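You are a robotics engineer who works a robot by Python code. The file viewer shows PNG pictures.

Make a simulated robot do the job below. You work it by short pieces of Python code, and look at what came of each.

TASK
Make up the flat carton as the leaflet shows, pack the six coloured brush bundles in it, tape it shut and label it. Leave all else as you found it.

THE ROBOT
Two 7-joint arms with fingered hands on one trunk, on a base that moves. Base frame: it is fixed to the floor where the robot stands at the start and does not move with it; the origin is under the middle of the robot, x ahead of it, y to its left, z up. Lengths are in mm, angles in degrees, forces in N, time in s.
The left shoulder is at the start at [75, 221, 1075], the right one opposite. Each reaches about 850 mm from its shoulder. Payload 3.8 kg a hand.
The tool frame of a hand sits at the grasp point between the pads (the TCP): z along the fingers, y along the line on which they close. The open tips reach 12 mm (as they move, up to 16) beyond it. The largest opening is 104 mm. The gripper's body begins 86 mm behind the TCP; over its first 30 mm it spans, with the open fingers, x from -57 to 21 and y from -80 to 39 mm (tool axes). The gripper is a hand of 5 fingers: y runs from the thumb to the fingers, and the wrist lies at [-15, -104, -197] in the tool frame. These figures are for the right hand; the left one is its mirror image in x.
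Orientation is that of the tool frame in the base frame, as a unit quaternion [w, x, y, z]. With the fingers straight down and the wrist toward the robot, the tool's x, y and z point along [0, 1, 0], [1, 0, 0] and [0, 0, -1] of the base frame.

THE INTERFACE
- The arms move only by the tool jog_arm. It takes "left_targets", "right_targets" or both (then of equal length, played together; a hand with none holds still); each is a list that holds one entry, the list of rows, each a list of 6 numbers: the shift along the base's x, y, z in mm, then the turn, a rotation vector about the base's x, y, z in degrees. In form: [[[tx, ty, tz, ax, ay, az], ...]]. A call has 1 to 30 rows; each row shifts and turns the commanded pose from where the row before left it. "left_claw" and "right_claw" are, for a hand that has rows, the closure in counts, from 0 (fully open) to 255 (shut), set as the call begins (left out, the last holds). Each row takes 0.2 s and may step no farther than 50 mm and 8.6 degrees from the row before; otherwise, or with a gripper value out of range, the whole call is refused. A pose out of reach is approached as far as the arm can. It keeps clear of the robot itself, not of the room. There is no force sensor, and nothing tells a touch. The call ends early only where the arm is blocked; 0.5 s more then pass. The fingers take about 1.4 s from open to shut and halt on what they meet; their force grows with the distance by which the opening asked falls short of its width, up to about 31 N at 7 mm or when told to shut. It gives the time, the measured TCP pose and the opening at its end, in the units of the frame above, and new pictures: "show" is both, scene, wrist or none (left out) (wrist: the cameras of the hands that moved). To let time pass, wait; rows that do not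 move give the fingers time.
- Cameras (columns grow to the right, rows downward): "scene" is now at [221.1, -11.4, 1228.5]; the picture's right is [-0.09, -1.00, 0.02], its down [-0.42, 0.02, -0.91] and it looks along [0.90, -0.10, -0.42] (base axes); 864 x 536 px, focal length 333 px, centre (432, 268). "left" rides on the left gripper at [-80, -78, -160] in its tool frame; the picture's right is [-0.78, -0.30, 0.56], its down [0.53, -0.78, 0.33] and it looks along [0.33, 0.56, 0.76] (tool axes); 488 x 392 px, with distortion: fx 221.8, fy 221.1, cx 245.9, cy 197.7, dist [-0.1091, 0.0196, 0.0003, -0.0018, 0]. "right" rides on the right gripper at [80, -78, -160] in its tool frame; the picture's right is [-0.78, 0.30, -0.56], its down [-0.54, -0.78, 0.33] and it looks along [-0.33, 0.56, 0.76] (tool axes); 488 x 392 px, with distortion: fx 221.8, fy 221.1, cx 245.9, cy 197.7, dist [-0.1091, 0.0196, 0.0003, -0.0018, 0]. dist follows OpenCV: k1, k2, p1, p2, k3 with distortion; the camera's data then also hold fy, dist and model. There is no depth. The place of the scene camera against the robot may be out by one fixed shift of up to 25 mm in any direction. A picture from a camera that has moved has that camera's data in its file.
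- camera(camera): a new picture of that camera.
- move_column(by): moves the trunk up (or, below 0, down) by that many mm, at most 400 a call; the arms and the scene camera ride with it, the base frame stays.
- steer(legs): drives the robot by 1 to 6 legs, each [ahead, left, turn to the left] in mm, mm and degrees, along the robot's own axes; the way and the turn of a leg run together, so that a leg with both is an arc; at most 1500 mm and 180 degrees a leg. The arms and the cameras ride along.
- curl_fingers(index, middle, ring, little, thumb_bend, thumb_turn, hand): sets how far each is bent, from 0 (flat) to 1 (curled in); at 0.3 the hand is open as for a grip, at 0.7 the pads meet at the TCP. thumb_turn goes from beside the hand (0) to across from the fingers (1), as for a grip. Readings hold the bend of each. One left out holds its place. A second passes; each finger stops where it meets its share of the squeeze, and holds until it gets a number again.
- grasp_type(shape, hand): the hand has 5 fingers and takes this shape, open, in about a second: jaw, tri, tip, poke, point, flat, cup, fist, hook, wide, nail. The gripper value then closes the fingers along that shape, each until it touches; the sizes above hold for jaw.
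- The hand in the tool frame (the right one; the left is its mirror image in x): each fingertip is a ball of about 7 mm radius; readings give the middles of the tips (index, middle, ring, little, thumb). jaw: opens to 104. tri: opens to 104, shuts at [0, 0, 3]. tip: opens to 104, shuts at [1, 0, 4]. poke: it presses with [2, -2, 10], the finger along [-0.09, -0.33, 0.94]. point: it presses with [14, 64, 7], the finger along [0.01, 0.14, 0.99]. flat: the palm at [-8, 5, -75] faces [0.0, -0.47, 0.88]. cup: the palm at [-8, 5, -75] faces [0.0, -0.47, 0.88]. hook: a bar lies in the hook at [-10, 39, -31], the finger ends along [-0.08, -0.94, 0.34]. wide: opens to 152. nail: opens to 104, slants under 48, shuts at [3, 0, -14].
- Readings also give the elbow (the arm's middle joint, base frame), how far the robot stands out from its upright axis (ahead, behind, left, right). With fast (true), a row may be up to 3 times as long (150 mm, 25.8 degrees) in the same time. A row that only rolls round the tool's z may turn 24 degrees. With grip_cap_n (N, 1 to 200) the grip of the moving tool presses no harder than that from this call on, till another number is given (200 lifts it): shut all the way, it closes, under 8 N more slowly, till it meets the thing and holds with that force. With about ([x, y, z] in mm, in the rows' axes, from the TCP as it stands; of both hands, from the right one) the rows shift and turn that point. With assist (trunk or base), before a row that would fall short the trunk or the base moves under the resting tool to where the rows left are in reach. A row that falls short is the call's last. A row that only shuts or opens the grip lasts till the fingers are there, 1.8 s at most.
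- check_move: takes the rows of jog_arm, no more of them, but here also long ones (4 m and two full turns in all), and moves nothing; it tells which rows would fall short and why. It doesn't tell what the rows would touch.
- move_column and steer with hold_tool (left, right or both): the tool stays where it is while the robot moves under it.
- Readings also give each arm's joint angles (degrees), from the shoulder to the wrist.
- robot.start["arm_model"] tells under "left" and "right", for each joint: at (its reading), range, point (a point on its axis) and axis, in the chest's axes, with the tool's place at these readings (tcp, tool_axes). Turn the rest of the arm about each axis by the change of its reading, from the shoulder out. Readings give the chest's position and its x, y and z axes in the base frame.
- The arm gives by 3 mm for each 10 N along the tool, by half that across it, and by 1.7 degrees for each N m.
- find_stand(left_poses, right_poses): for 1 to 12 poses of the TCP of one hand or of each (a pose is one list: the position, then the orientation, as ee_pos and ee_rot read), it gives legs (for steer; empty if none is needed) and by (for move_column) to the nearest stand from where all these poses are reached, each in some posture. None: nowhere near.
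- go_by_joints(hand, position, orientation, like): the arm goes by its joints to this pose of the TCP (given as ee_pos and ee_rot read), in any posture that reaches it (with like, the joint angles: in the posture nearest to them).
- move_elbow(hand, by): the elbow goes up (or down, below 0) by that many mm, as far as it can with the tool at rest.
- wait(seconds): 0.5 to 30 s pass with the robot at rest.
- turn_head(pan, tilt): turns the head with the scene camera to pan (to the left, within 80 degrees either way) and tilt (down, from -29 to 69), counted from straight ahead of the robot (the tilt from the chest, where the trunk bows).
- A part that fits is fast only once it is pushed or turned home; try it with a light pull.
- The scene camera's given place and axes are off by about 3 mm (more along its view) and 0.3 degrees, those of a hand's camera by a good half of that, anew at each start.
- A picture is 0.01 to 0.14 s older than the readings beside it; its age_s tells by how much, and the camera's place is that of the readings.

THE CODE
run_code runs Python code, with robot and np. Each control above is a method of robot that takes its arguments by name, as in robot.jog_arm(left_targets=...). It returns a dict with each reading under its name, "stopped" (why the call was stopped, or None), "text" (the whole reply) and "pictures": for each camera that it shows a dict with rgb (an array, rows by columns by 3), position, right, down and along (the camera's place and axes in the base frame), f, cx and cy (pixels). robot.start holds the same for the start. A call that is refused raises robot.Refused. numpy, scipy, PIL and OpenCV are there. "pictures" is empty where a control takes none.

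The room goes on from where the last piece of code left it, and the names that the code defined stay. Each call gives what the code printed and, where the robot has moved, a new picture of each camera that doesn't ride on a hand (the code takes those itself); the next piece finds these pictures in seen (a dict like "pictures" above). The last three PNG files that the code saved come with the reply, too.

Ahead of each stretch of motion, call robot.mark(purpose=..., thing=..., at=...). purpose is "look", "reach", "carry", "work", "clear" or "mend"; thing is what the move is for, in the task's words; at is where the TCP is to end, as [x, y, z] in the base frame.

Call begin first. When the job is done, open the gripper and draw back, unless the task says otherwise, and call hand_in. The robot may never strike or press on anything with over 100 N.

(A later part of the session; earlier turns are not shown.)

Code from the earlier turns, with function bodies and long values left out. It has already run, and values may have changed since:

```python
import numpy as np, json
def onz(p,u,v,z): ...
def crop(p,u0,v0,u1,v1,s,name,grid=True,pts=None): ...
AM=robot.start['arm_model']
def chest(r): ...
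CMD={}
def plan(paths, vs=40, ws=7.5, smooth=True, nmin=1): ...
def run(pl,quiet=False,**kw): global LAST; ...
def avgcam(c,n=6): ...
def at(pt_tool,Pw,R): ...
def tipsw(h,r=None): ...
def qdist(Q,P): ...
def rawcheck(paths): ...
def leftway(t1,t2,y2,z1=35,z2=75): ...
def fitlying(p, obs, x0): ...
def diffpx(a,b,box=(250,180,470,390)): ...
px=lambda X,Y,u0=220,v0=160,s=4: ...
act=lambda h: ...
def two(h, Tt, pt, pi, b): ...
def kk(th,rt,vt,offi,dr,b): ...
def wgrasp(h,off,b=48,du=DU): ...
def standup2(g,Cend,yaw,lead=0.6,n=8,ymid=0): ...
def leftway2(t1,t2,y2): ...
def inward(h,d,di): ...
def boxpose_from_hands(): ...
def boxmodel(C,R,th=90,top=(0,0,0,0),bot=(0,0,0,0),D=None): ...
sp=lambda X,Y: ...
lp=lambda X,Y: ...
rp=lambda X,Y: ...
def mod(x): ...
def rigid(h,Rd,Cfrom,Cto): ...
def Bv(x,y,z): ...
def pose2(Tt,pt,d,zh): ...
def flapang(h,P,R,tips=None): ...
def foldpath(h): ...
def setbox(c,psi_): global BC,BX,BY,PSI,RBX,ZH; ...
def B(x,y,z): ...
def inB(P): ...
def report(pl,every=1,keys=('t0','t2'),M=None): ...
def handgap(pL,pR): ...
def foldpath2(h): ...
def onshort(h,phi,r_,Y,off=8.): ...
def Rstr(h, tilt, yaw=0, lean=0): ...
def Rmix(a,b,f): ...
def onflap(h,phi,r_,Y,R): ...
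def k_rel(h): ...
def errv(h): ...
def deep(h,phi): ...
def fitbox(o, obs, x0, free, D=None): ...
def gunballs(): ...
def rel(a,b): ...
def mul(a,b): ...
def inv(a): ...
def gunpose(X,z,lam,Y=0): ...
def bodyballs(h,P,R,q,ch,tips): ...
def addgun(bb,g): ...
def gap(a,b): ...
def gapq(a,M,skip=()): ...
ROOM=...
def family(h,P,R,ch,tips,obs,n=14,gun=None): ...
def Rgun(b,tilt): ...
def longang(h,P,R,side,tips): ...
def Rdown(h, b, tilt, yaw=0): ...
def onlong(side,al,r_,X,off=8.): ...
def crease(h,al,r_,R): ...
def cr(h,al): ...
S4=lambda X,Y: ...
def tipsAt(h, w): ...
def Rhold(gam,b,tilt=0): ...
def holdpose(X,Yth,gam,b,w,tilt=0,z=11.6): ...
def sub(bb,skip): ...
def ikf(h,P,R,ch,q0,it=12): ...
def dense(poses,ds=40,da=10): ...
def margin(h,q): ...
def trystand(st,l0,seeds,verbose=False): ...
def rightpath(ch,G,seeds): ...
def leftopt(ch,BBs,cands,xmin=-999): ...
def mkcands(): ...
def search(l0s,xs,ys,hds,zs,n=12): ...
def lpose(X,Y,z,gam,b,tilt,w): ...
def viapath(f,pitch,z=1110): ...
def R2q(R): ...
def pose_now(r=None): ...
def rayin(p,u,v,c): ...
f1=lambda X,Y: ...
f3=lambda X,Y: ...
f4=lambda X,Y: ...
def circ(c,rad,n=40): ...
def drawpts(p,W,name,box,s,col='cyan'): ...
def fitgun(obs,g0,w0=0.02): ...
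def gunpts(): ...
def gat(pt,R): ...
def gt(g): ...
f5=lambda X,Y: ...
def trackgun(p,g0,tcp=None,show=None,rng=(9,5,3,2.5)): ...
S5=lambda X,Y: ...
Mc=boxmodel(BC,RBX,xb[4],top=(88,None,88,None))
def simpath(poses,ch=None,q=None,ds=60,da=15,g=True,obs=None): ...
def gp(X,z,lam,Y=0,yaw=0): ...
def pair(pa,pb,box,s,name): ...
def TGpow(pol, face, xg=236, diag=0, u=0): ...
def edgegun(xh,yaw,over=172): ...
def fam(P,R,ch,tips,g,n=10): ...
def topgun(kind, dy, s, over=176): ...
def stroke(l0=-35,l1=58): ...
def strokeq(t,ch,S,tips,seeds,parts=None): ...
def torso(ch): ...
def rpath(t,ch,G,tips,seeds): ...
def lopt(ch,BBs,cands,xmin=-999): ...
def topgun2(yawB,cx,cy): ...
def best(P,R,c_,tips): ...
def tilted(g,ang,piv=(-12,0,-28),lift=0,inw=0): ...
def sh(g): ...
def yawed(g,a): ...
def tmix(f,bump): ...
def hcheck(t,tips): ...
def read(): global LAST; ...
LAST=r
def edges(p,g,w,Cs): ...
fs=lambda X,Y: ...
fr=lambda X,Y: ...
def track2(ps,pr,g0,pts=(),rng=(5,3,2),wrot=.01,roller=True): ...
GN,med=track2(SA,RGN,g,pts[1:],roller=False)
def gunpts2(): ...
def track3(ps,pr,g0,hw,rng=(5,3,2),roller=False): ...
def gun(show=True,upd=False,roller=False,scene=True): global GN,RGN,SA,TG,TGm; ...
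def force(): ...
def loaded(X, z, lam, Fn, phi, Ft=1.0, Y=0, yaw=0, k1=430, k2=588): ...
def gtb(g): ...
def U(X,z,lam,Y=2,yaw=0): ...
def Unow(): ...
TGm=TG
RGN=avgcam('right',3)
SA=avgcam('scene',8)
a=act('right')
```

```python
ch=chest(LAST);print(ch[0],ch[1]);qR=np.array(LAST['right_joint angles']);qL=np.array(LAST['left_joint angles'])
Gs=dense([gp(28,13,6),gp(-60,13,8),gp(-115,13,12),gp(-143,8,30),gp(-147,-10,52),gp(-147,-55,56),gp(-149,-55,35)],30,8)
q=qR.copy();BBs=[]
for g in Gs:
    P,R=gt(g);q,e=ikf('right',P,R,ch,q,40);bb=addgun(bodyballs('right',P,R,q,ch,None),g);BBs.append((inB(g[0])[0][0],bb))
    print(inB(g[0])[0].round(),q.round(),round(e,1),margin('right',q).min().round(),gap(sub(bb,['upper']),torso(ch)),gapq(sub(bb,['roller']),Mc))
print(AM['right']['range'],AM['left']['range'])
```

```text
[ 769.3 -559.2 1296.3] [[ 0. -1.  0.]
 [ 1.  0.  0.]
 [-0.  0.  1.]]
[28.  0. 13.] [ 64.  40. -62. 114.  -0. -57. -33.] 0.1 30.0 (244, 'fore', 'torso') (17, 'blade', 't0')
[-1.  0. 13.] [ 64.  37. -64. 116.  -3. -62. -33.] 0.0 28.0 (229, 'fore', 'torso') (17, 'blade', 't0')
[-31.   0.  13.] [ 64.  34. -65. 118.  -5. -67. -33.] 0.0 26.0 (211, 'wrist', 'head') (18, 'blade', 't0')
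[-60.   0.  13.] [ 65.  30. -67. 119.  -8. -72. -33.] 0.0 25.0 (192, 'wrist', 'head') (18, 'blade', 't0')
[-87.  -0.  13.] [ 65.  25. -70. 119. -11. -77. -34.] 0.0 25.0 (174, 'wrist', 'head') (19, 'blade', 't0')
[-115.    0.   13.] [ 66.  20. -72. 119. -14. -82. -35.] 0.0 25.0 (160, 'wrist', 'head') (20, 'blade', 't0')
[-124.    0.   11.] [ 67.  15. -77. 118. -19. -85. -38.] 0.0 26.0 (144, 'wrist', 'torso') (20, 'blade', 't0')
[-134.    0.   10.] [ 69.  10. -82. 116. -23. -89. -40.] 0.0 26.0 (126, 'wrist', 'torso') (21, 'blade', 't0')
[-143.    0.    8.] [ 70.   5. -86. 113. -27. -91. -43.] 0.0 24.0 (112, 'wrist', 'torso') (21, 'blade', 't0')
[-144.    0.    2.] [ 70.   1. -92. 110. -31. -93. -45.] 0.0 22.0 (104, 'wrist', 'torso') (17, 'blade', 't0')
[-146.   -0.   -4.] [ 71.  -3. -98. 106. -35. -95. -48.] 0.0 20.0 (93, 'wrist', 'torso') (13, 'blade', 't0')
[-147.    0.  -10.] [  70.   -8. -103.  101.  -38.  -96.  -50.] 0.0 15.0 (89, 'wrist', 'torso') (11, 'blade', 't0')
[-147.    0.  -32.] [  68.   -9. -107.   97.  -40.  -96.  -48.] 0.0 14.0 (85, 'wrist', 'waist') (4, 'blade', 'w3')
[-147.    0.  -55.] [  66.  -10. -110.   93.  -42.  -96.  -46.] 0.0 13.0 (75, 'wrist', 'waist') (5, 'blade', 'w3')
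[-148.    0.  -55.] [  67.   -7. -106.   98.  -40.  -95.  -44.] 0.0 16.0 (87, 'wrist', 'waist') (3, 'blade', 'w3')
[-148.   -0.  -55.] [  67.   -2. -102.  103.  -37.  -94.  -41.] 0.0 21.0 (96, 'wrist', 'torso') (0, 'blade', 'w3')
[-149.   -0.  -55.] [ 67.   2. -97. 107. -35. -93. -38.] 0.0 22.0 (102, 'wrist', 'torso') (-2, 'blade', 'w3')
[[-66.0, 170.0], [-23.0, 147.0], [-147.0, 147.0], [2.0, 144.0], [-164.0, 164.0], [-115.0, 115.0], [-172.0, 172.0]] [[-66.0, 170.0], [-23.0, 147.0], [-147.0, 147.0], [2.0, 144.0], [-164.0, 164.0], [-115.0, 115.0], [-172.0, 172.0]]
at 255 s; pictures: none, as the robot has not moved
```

```python
ALL=[b for X,b in BBs];ALL=(np.vstack([b[0] for b in ALL]),np.concatenate([b[1] for b in ALL]),sum([b[2] for b in ALL],[]))
res=[]
import itertools,time
t0=time.time()
for w in(11,25,40):
  for gam in(-60,-45,-30,-15,0,15):
    for b in(-45,-35,-25,-15,0):
      for tilt in(-45,-35,-25,-15,0):
        T=tipsAt('left',w);R=Rhold(gam,b,tilt);W=R.apply(T);zs=W[:,2]-W[:,2].min();touch=np.where(zs<2.0)[0]
        Wb=np.stack([W@BX,W@BY,W[:,2]],1);c=Wb[touch].mean(0)
        for X in(-105,-85,-60):
          for Y in(58,70):
            P=B(X,Y,11.6)-(c[0]*BX+c[1]*BY+np.array([0,0,W[:,2].min()]))
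            tb=inB(W+P)
            if tb[touch,1].max()>84 or tb[touch,0].min()<-122: continue
            if np.linalg.norm(R.apply([15,-104,-197])+P-(ch[0]+ch[1]@[40,221,0]))>612: continue
            q,e=ikf('left',P,R,ch,qL,25)
            if e>1: continue
            bb=bodyballs('left',P,R,q,ch,T);g_=gap(bb,ALL)
            if g_[0]>15: res.append((g_,w,gam,b,tilt,X,Y,touch.tolist(),zs.round(1).tolist(),q.round().astype(int).tolist(),gapq(bb,ROOM)[0]))
print(time.time()-t0,len(res))
res.sort(key=lambda a:-a[0][0])
for x in [r_ for r_ in res if len(r_[7])>=2][:25]: print(x)
print()
for x in res[:10]: print(x)
```

```text
26.171047687530518 49
((21, 'f0', 'blade'), 11, -30, -25, -25, -105, 70, [2, 4], [11.0, 3.1, 0.1, 3.8, 0.0], [54, 32, -48, 65, -63, 78, 127], 293)

((34, 'fore', 'f3'), 25, -15, -45, -45, -105, 70, [4], [29.3, 16.8, 8.0, 3.2, 0.0], [38, 34, -38, 71, -50, 56, 138], 260)
((28, 'fore', 'f3'), 11, -30, -15, -45, -105, 70, [4], [17.2, 11.5, 11.5, 16.3, 0.0], [42, 33, -38, 68, -52, 69, 109], 287)
((27, 'fore', 'f3'), 11, -30, -25, -45, -105, 70, [4], [17.1, 8.9, 5.9, 7.6, 0.0], [44, 31, -39, 63, -51, 71, 116], 281)
((27, 'cam', 'f1'), 25, -15, -35, -45, -105, 70, [4], [32.6, 22.2, 16.0, 14.2, 0.0], [37, 35, -37, 76, -52, 53, 131], 271)
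((27, 'fore', 'f3'), 40, 0, -45, -35, -105, 70, [4], [36.6, 24.1, 15.1, 11.2, 0.0], [40, 38, -42, 80, -60, 44, 152], 249)
((26, 'th', 'roller'), 25, -15, -45, -45, -105, 58, [4], [29.3, 16.8, 8.0, 3.2, 0.0], [37, 35, -38, 75, -50, 54, 139], 268)
((25, 'fore', 'f3'), 40, -15, -45, -45, -105, 58, [4], [44.3, 31.8, 22.6, 17.6, 0.0], [39, 33, -38, 72, -51, 54, 140], 262)
((25, 'fore', 'f3'), 40, -15, -45, -45, -105, 70, [4], [44.3, 31.8, 22.6, 17.6, 0.0], [41, 32, -38, 69, -51, 56, 139], 254)
((25, 'fore', 'f3'), 40, -15, -35, -45, -105, 70, [4], [49.9, 39.5, 33.0, 30.9, 0.0], [39, 34, -38, 74, -53, 53, 133], 265)
((23, 'fore', 'f3'), 11, -30, -15, -35, -105, 70, [4], [14.1, 8.6, 8.7, 14.7, 0.0], [48, 33, -43, 69, -59, 70, 116], 286)
at 255 s; pictures: none, as the robot has not moved
```

```python
from scipy.optimize import minimize
def H2(x,j):
    w,gam,b,X,Y=x;T=tipsAt('left',w)
    from scipy.optimize import brentq
    f=lambda t:(lambda W:W[:4,2].min()-W[4,2])(Rhold(gam,b,t).apply(T))
    try: tl=brentq(f,-60,10)
    except: return None
    R=Rhold(gam,b,tl);P,R=at(T[4],B(X,Y,11.6),R);return P,R,T,tl
def sc(x,v=False):
    h=H2(x,0)
    if h is None: return 999
    P,R,T,tl=h;tb=inB(R.apply(T)+P);j=tb[:4,2].argmin();pen=0
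    for k in(j,4): pen+=max(0,tb[k,1]-83)+max(0,-120-tb[k,0])
    q,e=ikf('left',P,R,ch,qL,25);bb=bodyballs('left',P,R,q,ch,T)
    D=np.linalg.norm(bb[0][:,None]-ALL[0][None],axis=2)-bb[1][:,None]-ALL[1][None]
    g_=D.min();sp=np.linalg.norm(tb[j]-tb[4])
    if v: print(np.round(x,1),'tilt %.1f'%tl,gap(bb,ALL),'spread %.0f'%sp,q.round(),e,tb.round(),gapq(sub(bb,['palm','cuff','wrist','cam','fore']),Mc))
    return -g_+3*pen+5*e-0.12*sp+max(0,11-x[0])*5+max(0,x[0]-50)*5+max(0,-55-x[2])
best=[]
for x0 in([25,-15,-45,-110,75],[11,-30,-25,-110,78],[40,0,-50,-115,75],[20,-30,-45,-110,80]):
    s=minimize(sc,x0,method='Nelder-Mead',options=dict(maxfev=250,initial_simplex=np.array([x0]+[np.array(x0)+6*np.eye(5)[k] for k in range(5)],float)));sc(s.x,True);best.append(s.x)
```

```text
[  21.2  -14.   -32.1 -120.    61.5] tilt -19.2 (24, 'f0', 'roller') spread 52 [ 52.  35. -49.  73. -67.  68. 145.] 0.012728701793149921 [[ -79.   54.   26.]
 [ -77.   67.   17.]
 [ -72.   83.   12.]
 [ -72.  103.   13.]
 [-120.   62.   12.]] (-1, 'th', 't2')
[  12.1  -25.2  -33.3 -117.9   61.8] tilt -36.2 (26, 'f0', 'blade') spread 38 [ 46.  34. -43.  67. -55.  70. 130.] 0.013645517527075103 [[ -98.   56.   27.]
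 [ -93.   68.   17.]
 [ -86.   83.   12.]
 [ -84.  103.   12.]
 [-118.   62.   12.]] (-1, 'th', 't2')
[  23.4  -16.3  -27.4 -119.2   66.5] tilt -13.7 (19, 'fore', 'f3') spread 56 [ 57.  33. -52.  70. -71.  72. 144.] 0.0008019947999388826 [[ -74.   53.   24.]
 [ -71.   67.   16.]
 [ -65.   83.   12.]
 [ -63.  102.   15.]
 [-119.   66.   12.]] (-1, 'th', 't2')
[  18.6  -19.9  -30.3 -120.    65.4] tilt -19.9 (24, 'f0', 'roller') spread 48 [ 54.  33. -49.  68. -66.  73. 139.] 0.0010590479539156102 [[ -85.   55.   25.]
 [ -82.   68.   16.]
 [ -75.   83.   12.]
 [ -73.  103.   14.]
 [-120.   65.   12.]] (-1, 'th', 't2')
at 255 s; pictures: none, as the robot has not moved
```

```python
P2,R2h,T2,tl=H2([21,-14,-32,-118,62],0)
Lc=CMD['left'];up=np.array([0,0,1.])
Lpath=[(Lc[0]+up*18,Lc[1]),((Lc[0]+P2)/2+up*22-BX*6,Rmix(Lc[1],R2h,.5)),(P2+up*14,R2h),(P2+up*1,R2h)]
bR=addgun(bodyballs('right',*act('right'),qR,ch,None),GN);q=qL.copy()
for P,R in dense([Lc]+Lpath,15,8):
    q,e=ikf('left',P,R,ch,q,30);bb=bodyballs('left',P,R,q,ch,T2);print(q.round(),round(e,1),gap(bb,bR),gapq(bb,Mc),inB(R.apply(T2)+P)[[0,3,4]].round().tolist())
print(rawcheck({'left':Lpath}))
```

```text
[ 67.  22. -62.  73. -82.  92.  97.] 0.1 (55, 'f3', 'roller') (-7, 'f0', 't0') [[-90.0, -23.0, 7.0], [-44.0, -12.0, 26.0], [-96.0, 21.0, 9.0]]
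[ 67.  22. -62.  74. -81.  92.  98.] 0.1 (57, 'f3', 'roller') (2, 'f0', 't0') [[-90.0, -23.0, 16.0], [-44.0, -12.0, 35.0], [-96.0, 21.0, 18.0]]
[ 68.  22. -62.  74. -81.  93.  98.] 0.1 (59, 'f3', 'roll') (11, 'f0', 't0') [[-90.0, -23.0, 25.0], [-44.0, -12.0, 44.0], [-96.0, 21.0, 27.0]]
[ 67.  23. -60.  72. -79.  92. 102.] 0.0 (59, 'f3', 'roll') (13, 'th', 't2') [[-90.0, -16.0, 28.0], [-45.0, 1.0, 45.0], [-100.0, 26.0, 27.0]]
[ 66.  24. -58.  71. -77.  90. 107.] 0.0 (60, 'f3', 'roll') (14, 'th', 't2') [[-89.0, -10.0, 32.0], [-46.0, 13.0, 46.0], [-104.0, 31.0, 27.0]]
[ 65.  26. -57.  70. -75.  89. 111.] 0.0 (64, 'f3', 'roll') (14, 'th', 't2') [[-89.0, -3.0, 35.0], [-48.0, 26.0, 47.0], [-108.0, 36.0, 28.0]]
[ 64.  27. -55.  70. -73.  87. 116.] 0.0 (70, 'f3', 'roller') (15, 'th', 't2') [[-88.0, 4.0, 38.0], [-51.0, 38.0, 47.0], [-112.0, 40.0, 29.0]]
[ 62.  28. -54.  70. -72.  85. 121.] 0.0 (74, 'f2', 'roller') (16, 'th', 't2') [[-88.0, 12.0, 41.0], [-55.0, 50.0, 46.0], [-116.0, 44.0, 30.0]]
[ 61.  30. -53.  70. -70.  82. 125.] 0.0 (75, 'f2', 'roller') (15, 'th', 't2') [[-85.0, 20.0, 41.0], [-57.0, 62.0, 43.0], [-117.0, 48.0, 29.0]]
[ 59.  31. -52.  70. -69.  79. 130.] 0.0 (78, 'f2', 'roller') (14, 'th', 't2') [[-83.0, 28.0, 41.0], [-59.0, 73.0, 39.0], [-118.0, 52.0, 27.0]]
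[ 57.  32. -51.  71. -68.  75. 136.] 0.0 (81, 'f1', 'roller') (14, 'th', 't2') [[-81.0, 37.0, 41.0], [-62.0, 84.0, 36.0], [-118.0, 55.0, 27.0]]
[ 55.  34. -50.  72. -67.  72. 141.] 0.0 (85, 'f1', 'roller') (13, 'th', 't2') [[-79.0, 46.0, 41.0], [-66.0, 94.0, 32.0], [-118.0, 59.0, 26.0]]
[ 54.  36. -49.  73. -67.  68. 147.] 0.0 (90, 'f1', 'roller') (13, 'th', 't2') [[-78.0, 55.0, 40.0], [-70.0, 103.0, 27.0], [-118.0, 62.0, 26.0]]
[ 53.  35. -49.  72. -67.  67. 145.] 0.2 (87, 'f1', 'roller') (0, 'th', 't2') [[-78.0, 55.0, 27.0], [-70.0, 103.0, 14.0], [-118.0, 62.0, 13.0]]
every row is in reach
at 255 s; pictures: scene
```

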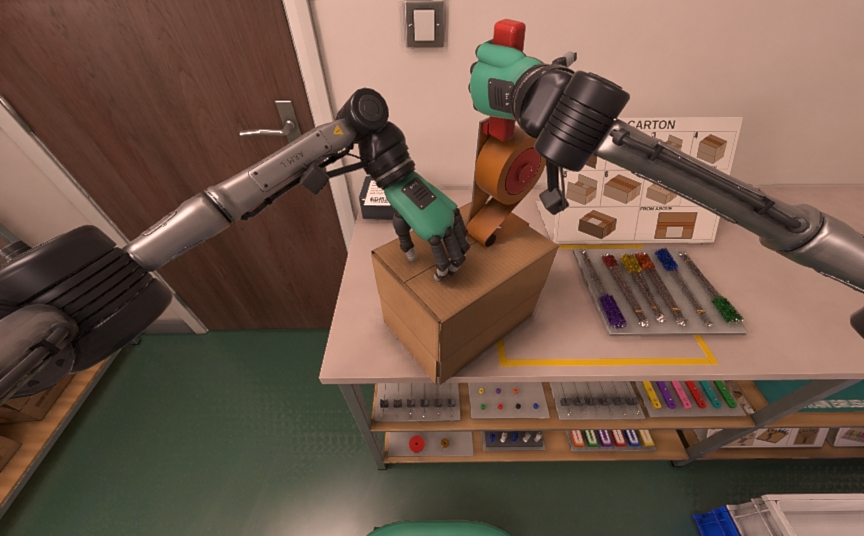

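```python
robot.mark(purpose='reach',thing='carton (steady it)',at=P2.tolist())
r=run(plan({'left':Lpath[:1]},vs=10),quiet=True)
r=run(plan({'left':Lpath[1:3]+[(P2+up*4,R2h)]},vs=[25,25,8],ws=7),left_claw=187)
print(inB(tipsw('left')) if True else 0);force()
SA=avgcam('scene',3);crop(SA,330,140,600,330,5,'c.png')
```

```text
t 259.2 stopped: None
  left [ 714.7  -20.5 1043.9] err [-2.6  0.4  0.3] [ 0.2 -0.1 -0.1] w 29.2 bend [0.6, 0.59, 0.59, 0.59, 0.58, 1.0] q [ 53  36 -50  73 -66  67 145] elb [ 402. -297. 1157.]
  right [ 891.6   75.8 1261.9] err [ 0.2 -1.4  2.2] [-0.9  0.4  0. ] w 67.8 bend [1.0, 0.99, 0.98, 0.93, 0.22, 1.0] q [ 65  40 -62 113   1 -57 -33] elb [1167. -306. 1200.]
[[ -79.8   55.7   30.2]
 [ -77.1   69.8   20.7]
 [ -73.2   85.7   16.1]
 [ -70.8  104.6   18.2]
 [-119.8   63.5   16.6]]
 give: lin(B) [-2.5 -0.1  3.4] rot(B) [-0.7  0.7  0. ] -> Nm [-0.4  0.4  0. ]
at 259 s; pictures: scene, c.png
```

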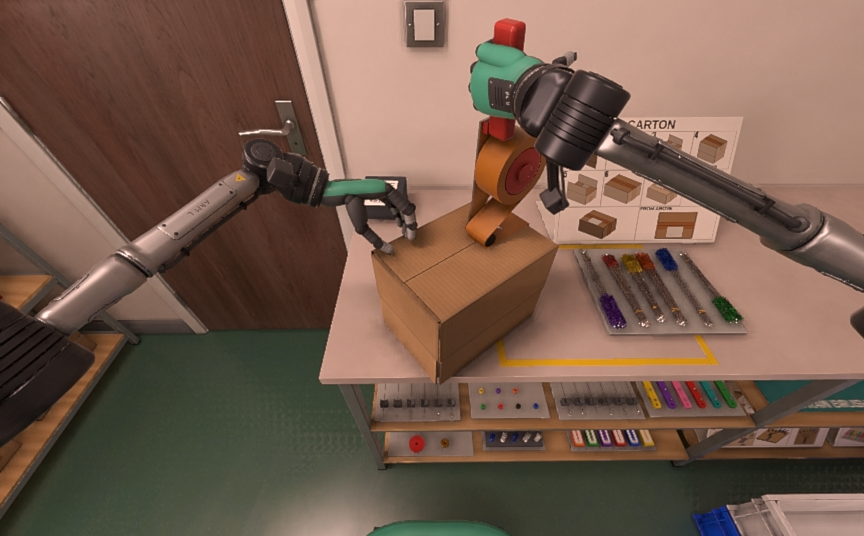

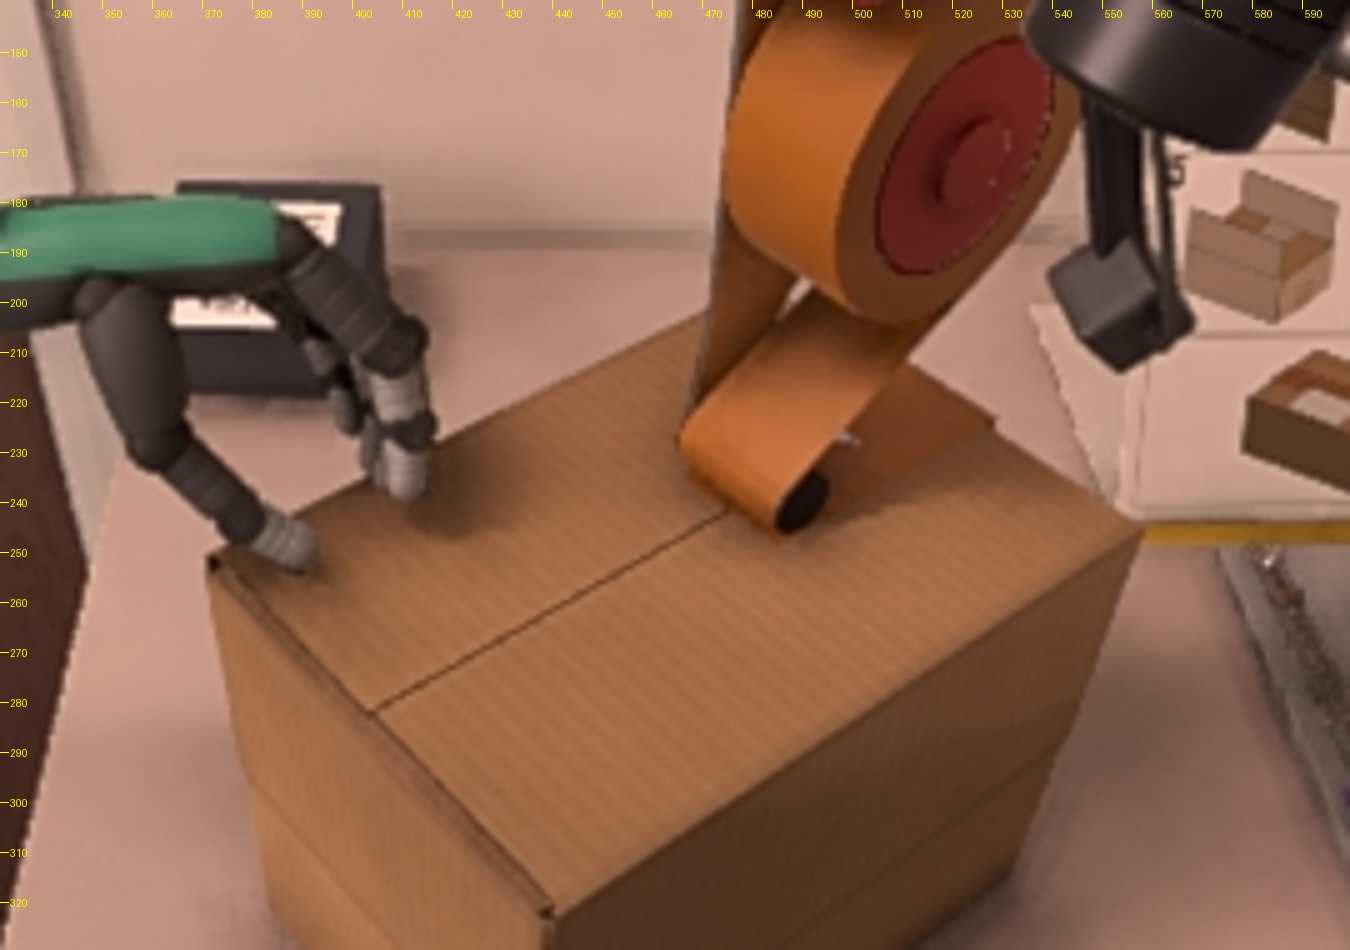

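```python
robot.mark(purpose='work',thing='carton (steady it)',at=(P2-up*6).tolist())
r=run(plan({'left':[(P2+BX*3-BY*3+up*1,R2h),(P2+BX*3-BY*3-up*6.5,R2h)]},vs=[5,4],smooth=False))
print(inB(tipsw('left')));force()
SA=avgcam('scene',6)
W=np.array([B(x,y,z) for x in(-135,135) for y in np.linspace(-94,94,15) for z in(1,)]+[B(x,y,4) for x in np.linspace(-129,129,23) for y in(-94,0,94)]+[B(-135,y,-110) for y in np.linspace(-94,94,15)])
drawpts(SA,W,'c.png',(350,180,580,390),6)
for uv in[(403.5,282),(439.5,322.5),(558,246.5),(374,251),(475,241.5)]: print(uv,inB(onz(SA,*uv,ZH+4.6)))
```

```text
t 260.2 stopped: None
  left [ 719.2  -21.9 1040.8] err [-2.3 -0.3  7.7] [ 0.4 -0.1 -0.1] w 27.0 bend [0.6, 0.59, 0.59, 0.59, 0.6, 1.0] q [ 53  36 -50  73 -66  66 145] elb [ 405. -297. 1156.]
  right [ 891.6   74.6 1263.1] err [ 0.2 -2.6  3.4] [-0.8  0.4 -0. ] w 67.8 bend [1.0, 0.99, 0.98, 0.93, 0.22, 1.0] q [ 65  40 -62 113   1 -57 -33] elb [1167. -306. 1200.]
[[ -77.    51.9   27.1]
 [ -74.2   66.1   17.7]
 [ -69.9   81.6   13.1]
 [ -68.   100.9   15.3]
 [-115.    57.3   15.2]]
 give: lin(B) [-3.2 -1.1  4.6] rot(B) [-0.6  0.7 -0.1] -> Nm [-0.4  0.4 -0. ]
(403.5, 282) [[-136.1   -3.9    4.6]]
(439.5, 322.5) [[-138.3  -95.5    4.6]]
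(558, 246.5) [[116.7 -97.1   4.6]]
(374, 251) [[-136.7   83.1    4.6]]
(475, 241.5) [[13.5 -2.1  4.6]]
at 260 s; pictures: scene, c.png
```

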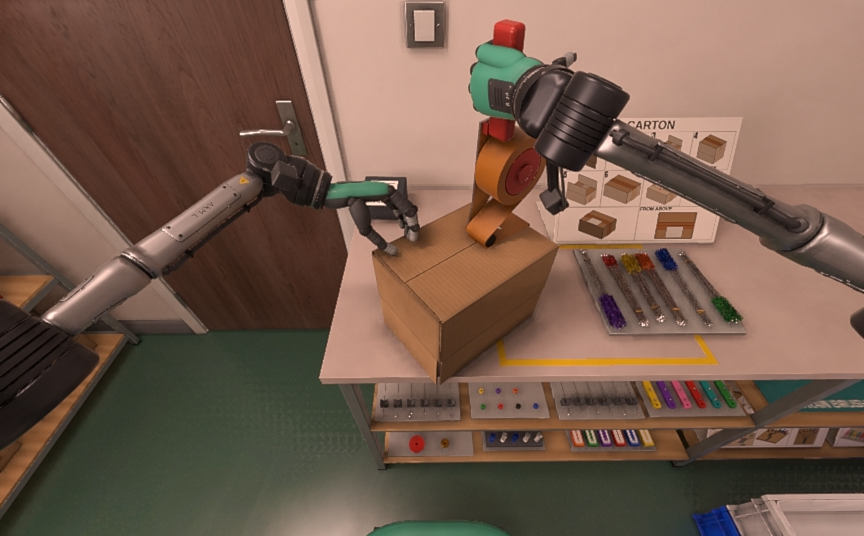

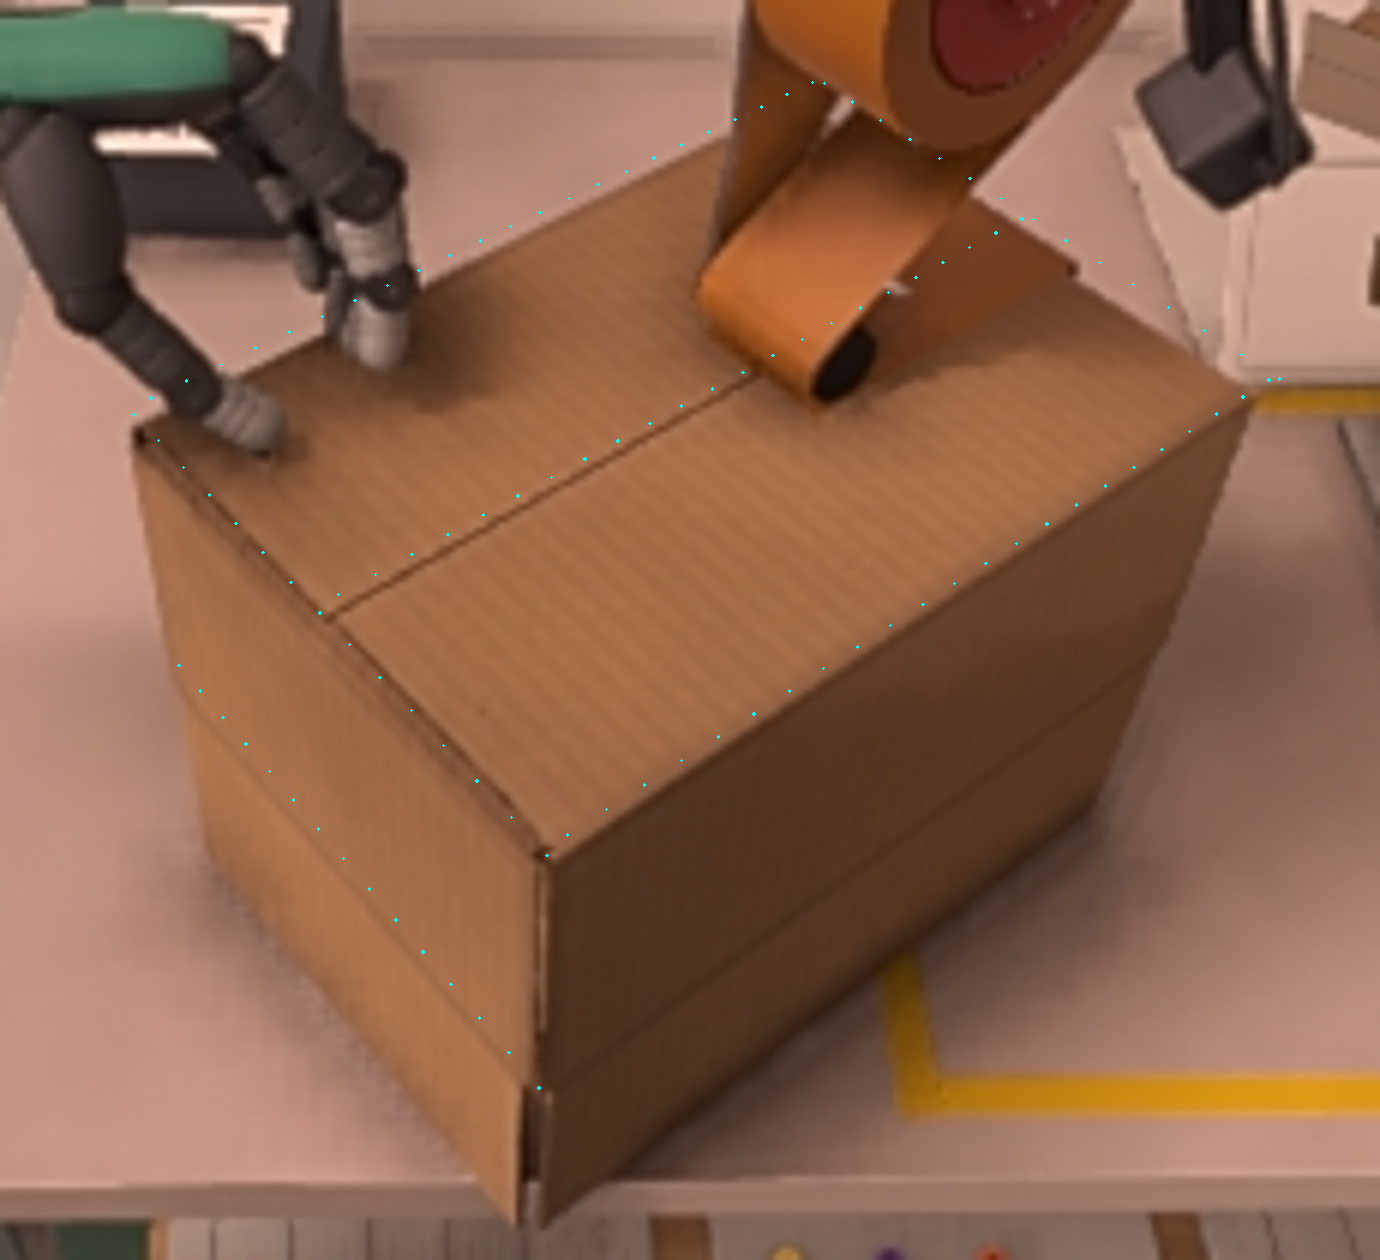

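```python
path=[U(-20,6.4,6,-1),U(-70,6.4,7,-1.5),U(-118,6.4,9,-1.5)]
print(rawcheck({'right':path+[U(-143,6,30,-1.5),U(-143,-10,52,-1.5),U(-143,-55,56,-1.5),U(-146,-55,35,-1.5)]}))
robot.mark(purpose='work',thing='tape on the bottom seam',at=path[-1][0].tolist())
r=run(plan({'right':path},vs=12,ws=2,smooth=False))
force();gun(roller=True)
crop(SA,350,180,580,350,6,'c.png')
```

```text
every row is in reach

t 263.5 stopped: None
  left [ 720.5  -22.2 1042. ] err [-1.  -0.6  8.9] [ 0.1 -0.2 -0. ] w 30.1 bend [0.6, 0.59, 0.59, 0.59, 0.59, 1.0] q [ 53  36 -50  73 -66  66 145] elb [ 404. -298. 1158.]
  right [ 762.   -22.8 1265.5] err [-0.3 -5.   2.1] [-0.7  0.5  0.1] w 67.8 bend [1.0, 0.99, 0.98, 0.93, 0.22, 1.0] q [ 65  20 -71 120 -12 -81 -33] elb [1079. -271. 1180.]
 give: lin(B) [-5.  -2.9  3.4] rot(B) [-0.5  0.7  0.1] -> Nm [-0.3  0.4  0. ]
gun med 0.36 TG [218.6 -99.8 -38.1] drot vs TG [ 0.5  1.4 -3.3]
 roller in B [-120.4    0.8   11.9] cmd [-122.2   -0.7    8.3] lean 10.7 axis dX -0.1 dZ -1.0 deg bend [1.0, 0.99, 0.98, 0.93, 0.22, 1.0]
at 263 s; pictures: scene, g.png, g2.png, c.png
```

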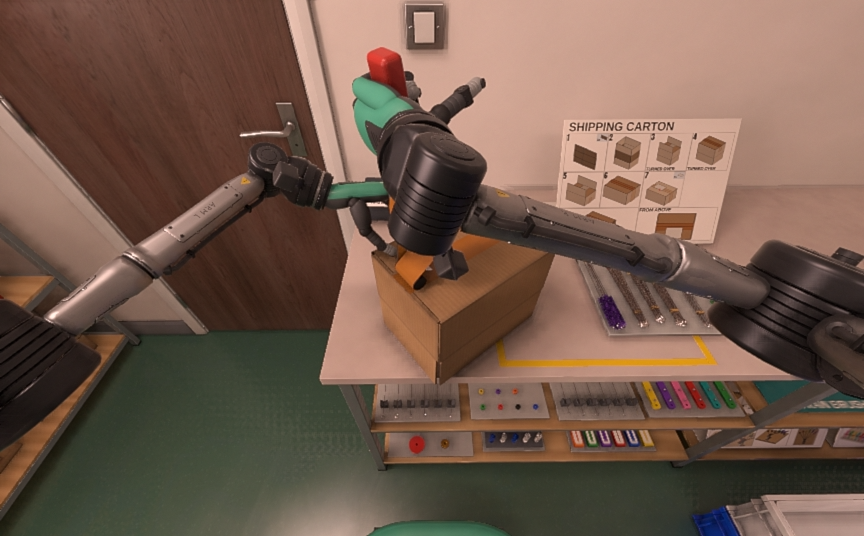

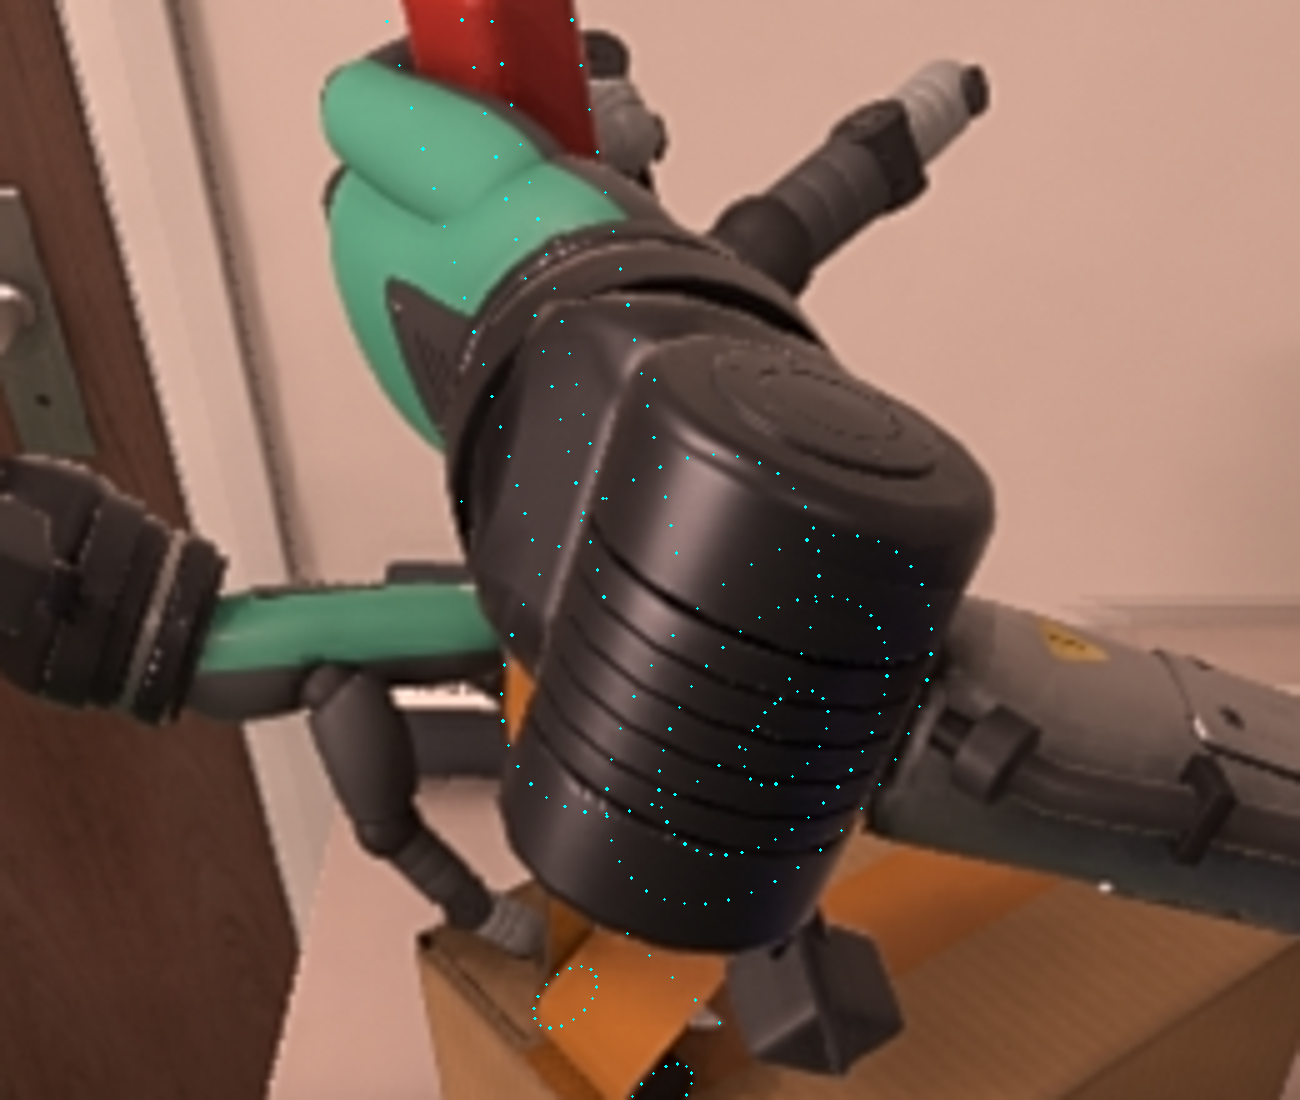

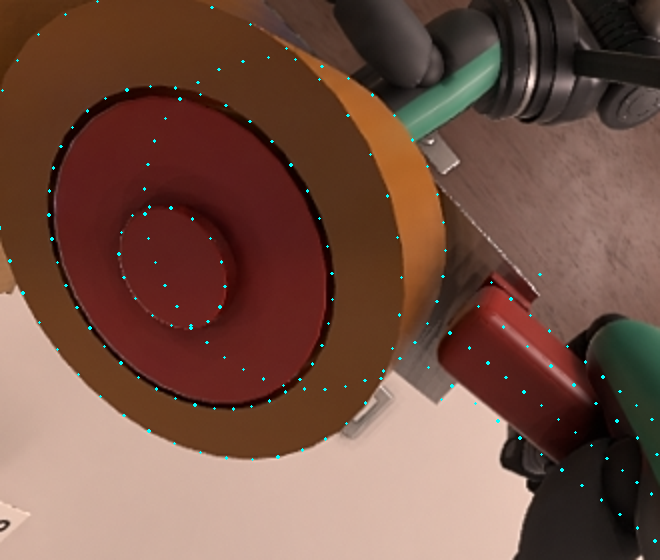

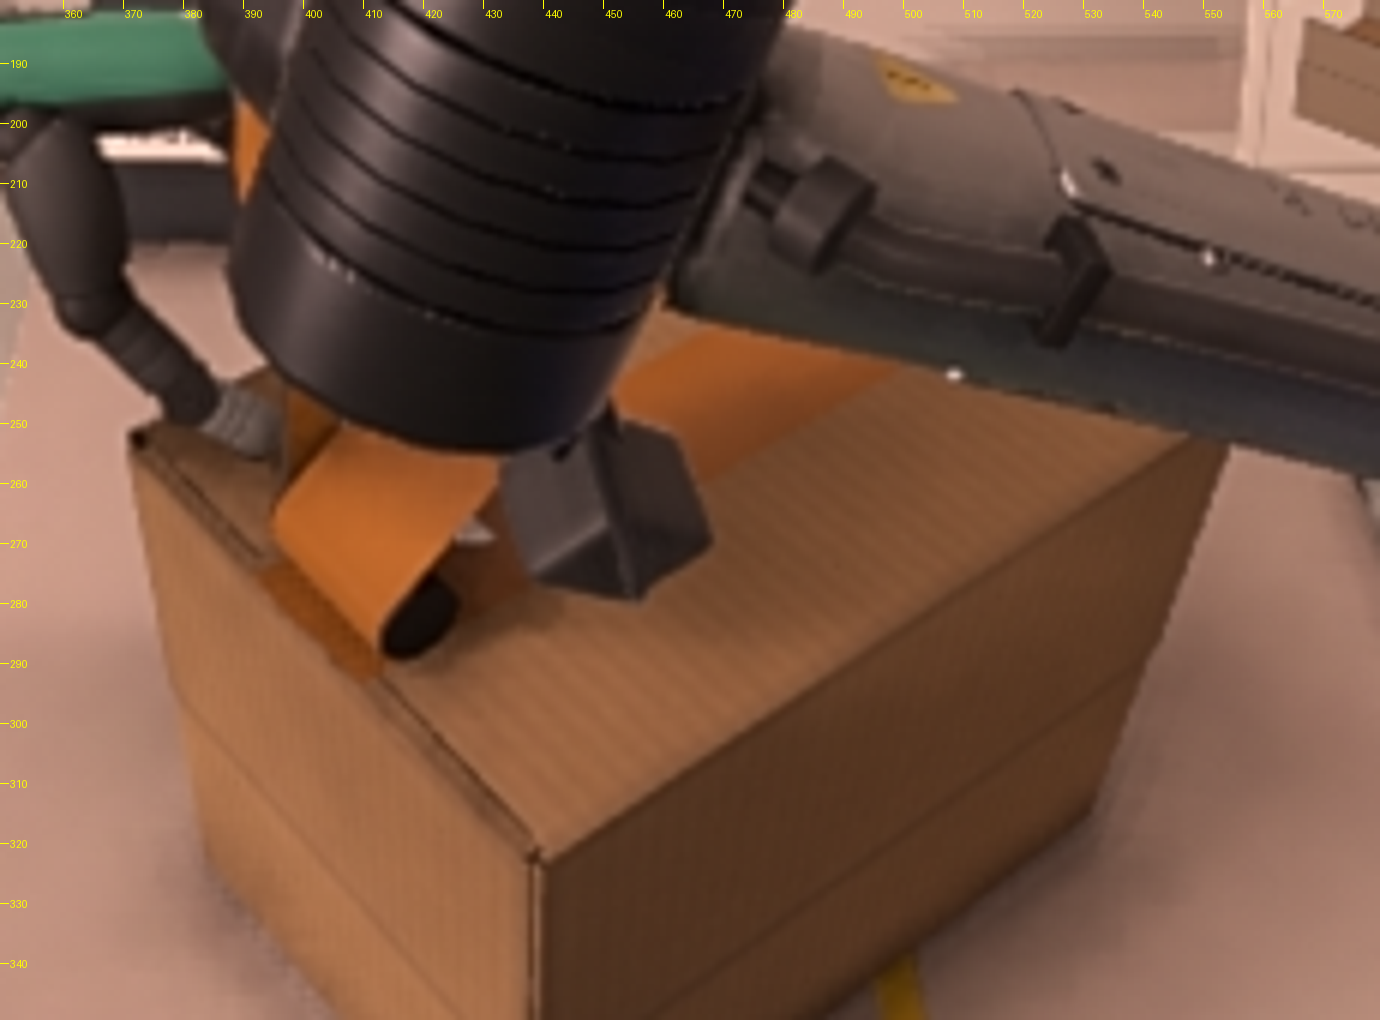

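```python
TGs=np.array(LAST['right_fingertips'])
simpath([gp(-120,14,10,-1),gp(-135,18,25,-1),gp(-155,14,45,-1),gp(-162,-4,60,-1),gp(-135,-45,62,-1),gp(-150,-55,35,-1)],ds=25,da=8)
path=[U(-122,14,11,-1.5),U(-135,18,25,-1.5),U(-155,14,45,-1.5),U(-162,-4,60,-1.5)]
print(rawcheck({'right':path+[U(-135,-45,62,-1.5),U(-146,-55,35,-1.5)]}))
```

```text
[-120.   -1.   14.] [ 66.  20. -72. 119. -13. -81. -34.] 0.2 (-6, 'roller', 't0') 321 27 (161, 'wrist', 'head')
[-128.   -1.   16.] [ 68.  15. -77. 118. -18. -86. -38.] 0.0 (-4, 'roller', 't0') 326 29 (143, 'wrist', 'torso')
[-135.   -1.   18.] [ 70.   9. -82. 116. -23. -90. -41.] 0.0 (-1, 'roller', 't0') 335 32 (123, 'wrist', 'torso')
[-142.   -1.   17.] [ 71.   4. -87. 113. -27. -92. -44.] 0.0 (2, 'roller', 't0') 344 30 (110, 'wrist', 'torso')
[-148.   -1.   15.] [ 72.  -0. -92. 110. -30. -94. -46.] 0.0 (7, 'roller', 't0') 355 34 (102, 'wrist', 'torso')
[-155.   -1.   14.] [ 72.  -5. -97. 105. -33. -96. -49.] 0.0 (13, 'roller', 't0') 367 34 (91, 'wrist', 'torso')
[-159.   -1.    5.] [  72.  -10. -103.  100.  -36.  -97.  -51.] 0.0 (13, 'roller', 'w3') 378 31 (85, 'fore', 'torso')
[-162.   -1.   -4.] [  70.  -15. -109.   94.  -38.  -98.  -52.] 0.0 (16, 'roller', 'w3') 388 7 (79, 'wrist', 'waist')
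[-148.   -1.  -24.] [  69.  -13. -112.   93.  -40.  -97.  -50.] 0.0 (2, 'roller', 'w3') 375 15 (73, 'wrist', 'waist')
[-135.   -1.  -45.] [  68.  -12. -114.   91.  -42.  -97.  -48.] 0.0 (-11, 'roller', 'w3') 362 27 (72, 'wrist', 'waist')
[-139.   -1.  -48.] [  69.   -9. -110.   95.  -40.  -97.  -45.] 0.0 (-7, 'roller', 'w3') 364 27 (79, 'wrist', 'waist')
[-142.   -1.  -50.] [  69.   -6. -106.   99.  -38.  -96.  -42.] 0.0 (-4, 'roller', 'w3') 356 37 (91, 'wrist', 'waist')
[-146.   -1.  -52.] [  69.   -2. -103.  103.  -36.  -95.  -39.] 0.0 (-2, 'blade', 'w3') 348 39 (97, 'wrist', 'torso')
[-150.   -1.  -55.] [ 69.   1. -99. 107. -34. -94. -36.] 0.0 (-1, 'blade', 'w3') 339 36 (101, 'wrist', 'torso')
every row is in reach
at 263 s; pictures: scene
```

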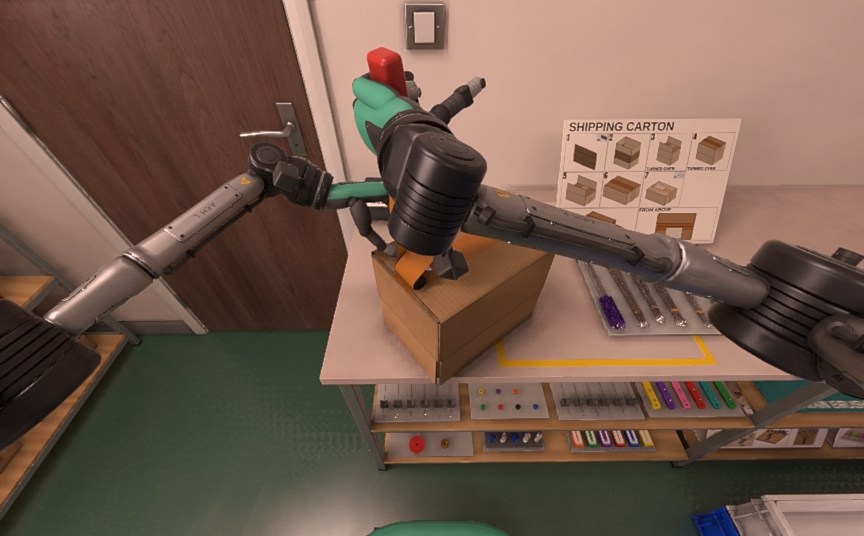

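```python
path=[U(-122,14,11,-1.5),U(-135,18,25,-1.5),U(-153,14,43,-1.5),U(-156,-2,54,-1.5)]
robot.mark(purpose='work',thing='tape on the bottom seam',at=path[-1][0].tolist())
r=run(plan({'right':path},vs=[6,25,25,25],ws=4))
force();gun(scene=False,show=False)
SA=avgcam('scene',4);LGN=avgcam('left',3)
W=GN[1].apply(gunpts2())+GN[0]
drawpts(SA,W,'g.png',(250,150,560,400),4);drawpts(RGN,W,'g2.png',(0,0,488,392),2);drawpts(LGN,W,'l.png',(0,0,488,392),2.5)
```

```text
t 267.5 stopped: None
  left [ 719.4  -21.  1040.9] err [-2.1  0.6  7.8] [ 0.1 -0.2 -0.1] w 27.6 bend [0.62, 0.61, 0.59, 0.59, 0.59, 1.0] q [ 53  36 -50  73 -66  67 145] elb [ 404. -298. 1158.]
  right [ 582.  -146.8 1227.5] err [ 1.1 -0.  -0.4] [-0.2  0.2  0.2] w 67.7 bend [1.0, 0.99, 0.98, 0.93, 0.22, 1.0] q [ 58  -8 -96  99 -48 -89 -59] elb [ 930. -284. 1141.]
 give: lin(B) [-1.   0.4  0.9] rot(B) [-0.2  0.1  0.2] -> Nm [-0.1  0.1  0.1]
gun med 0.13 TG [220.7 -95.9 -36.2] drot vs TG [ 1.4  0.6 -0.6]
 roller in B [-160.7    6.4   -1.2] cmd [-159.9   -0.1   -2.6] lean 53.6 axis dX -0.0 dZ -1.2 deg bend [1.0, 0.99, 0.98, 0.93, 0.22, 1.0]
at 268 s; pictures: scene, g.png, g2.png, l.png
```

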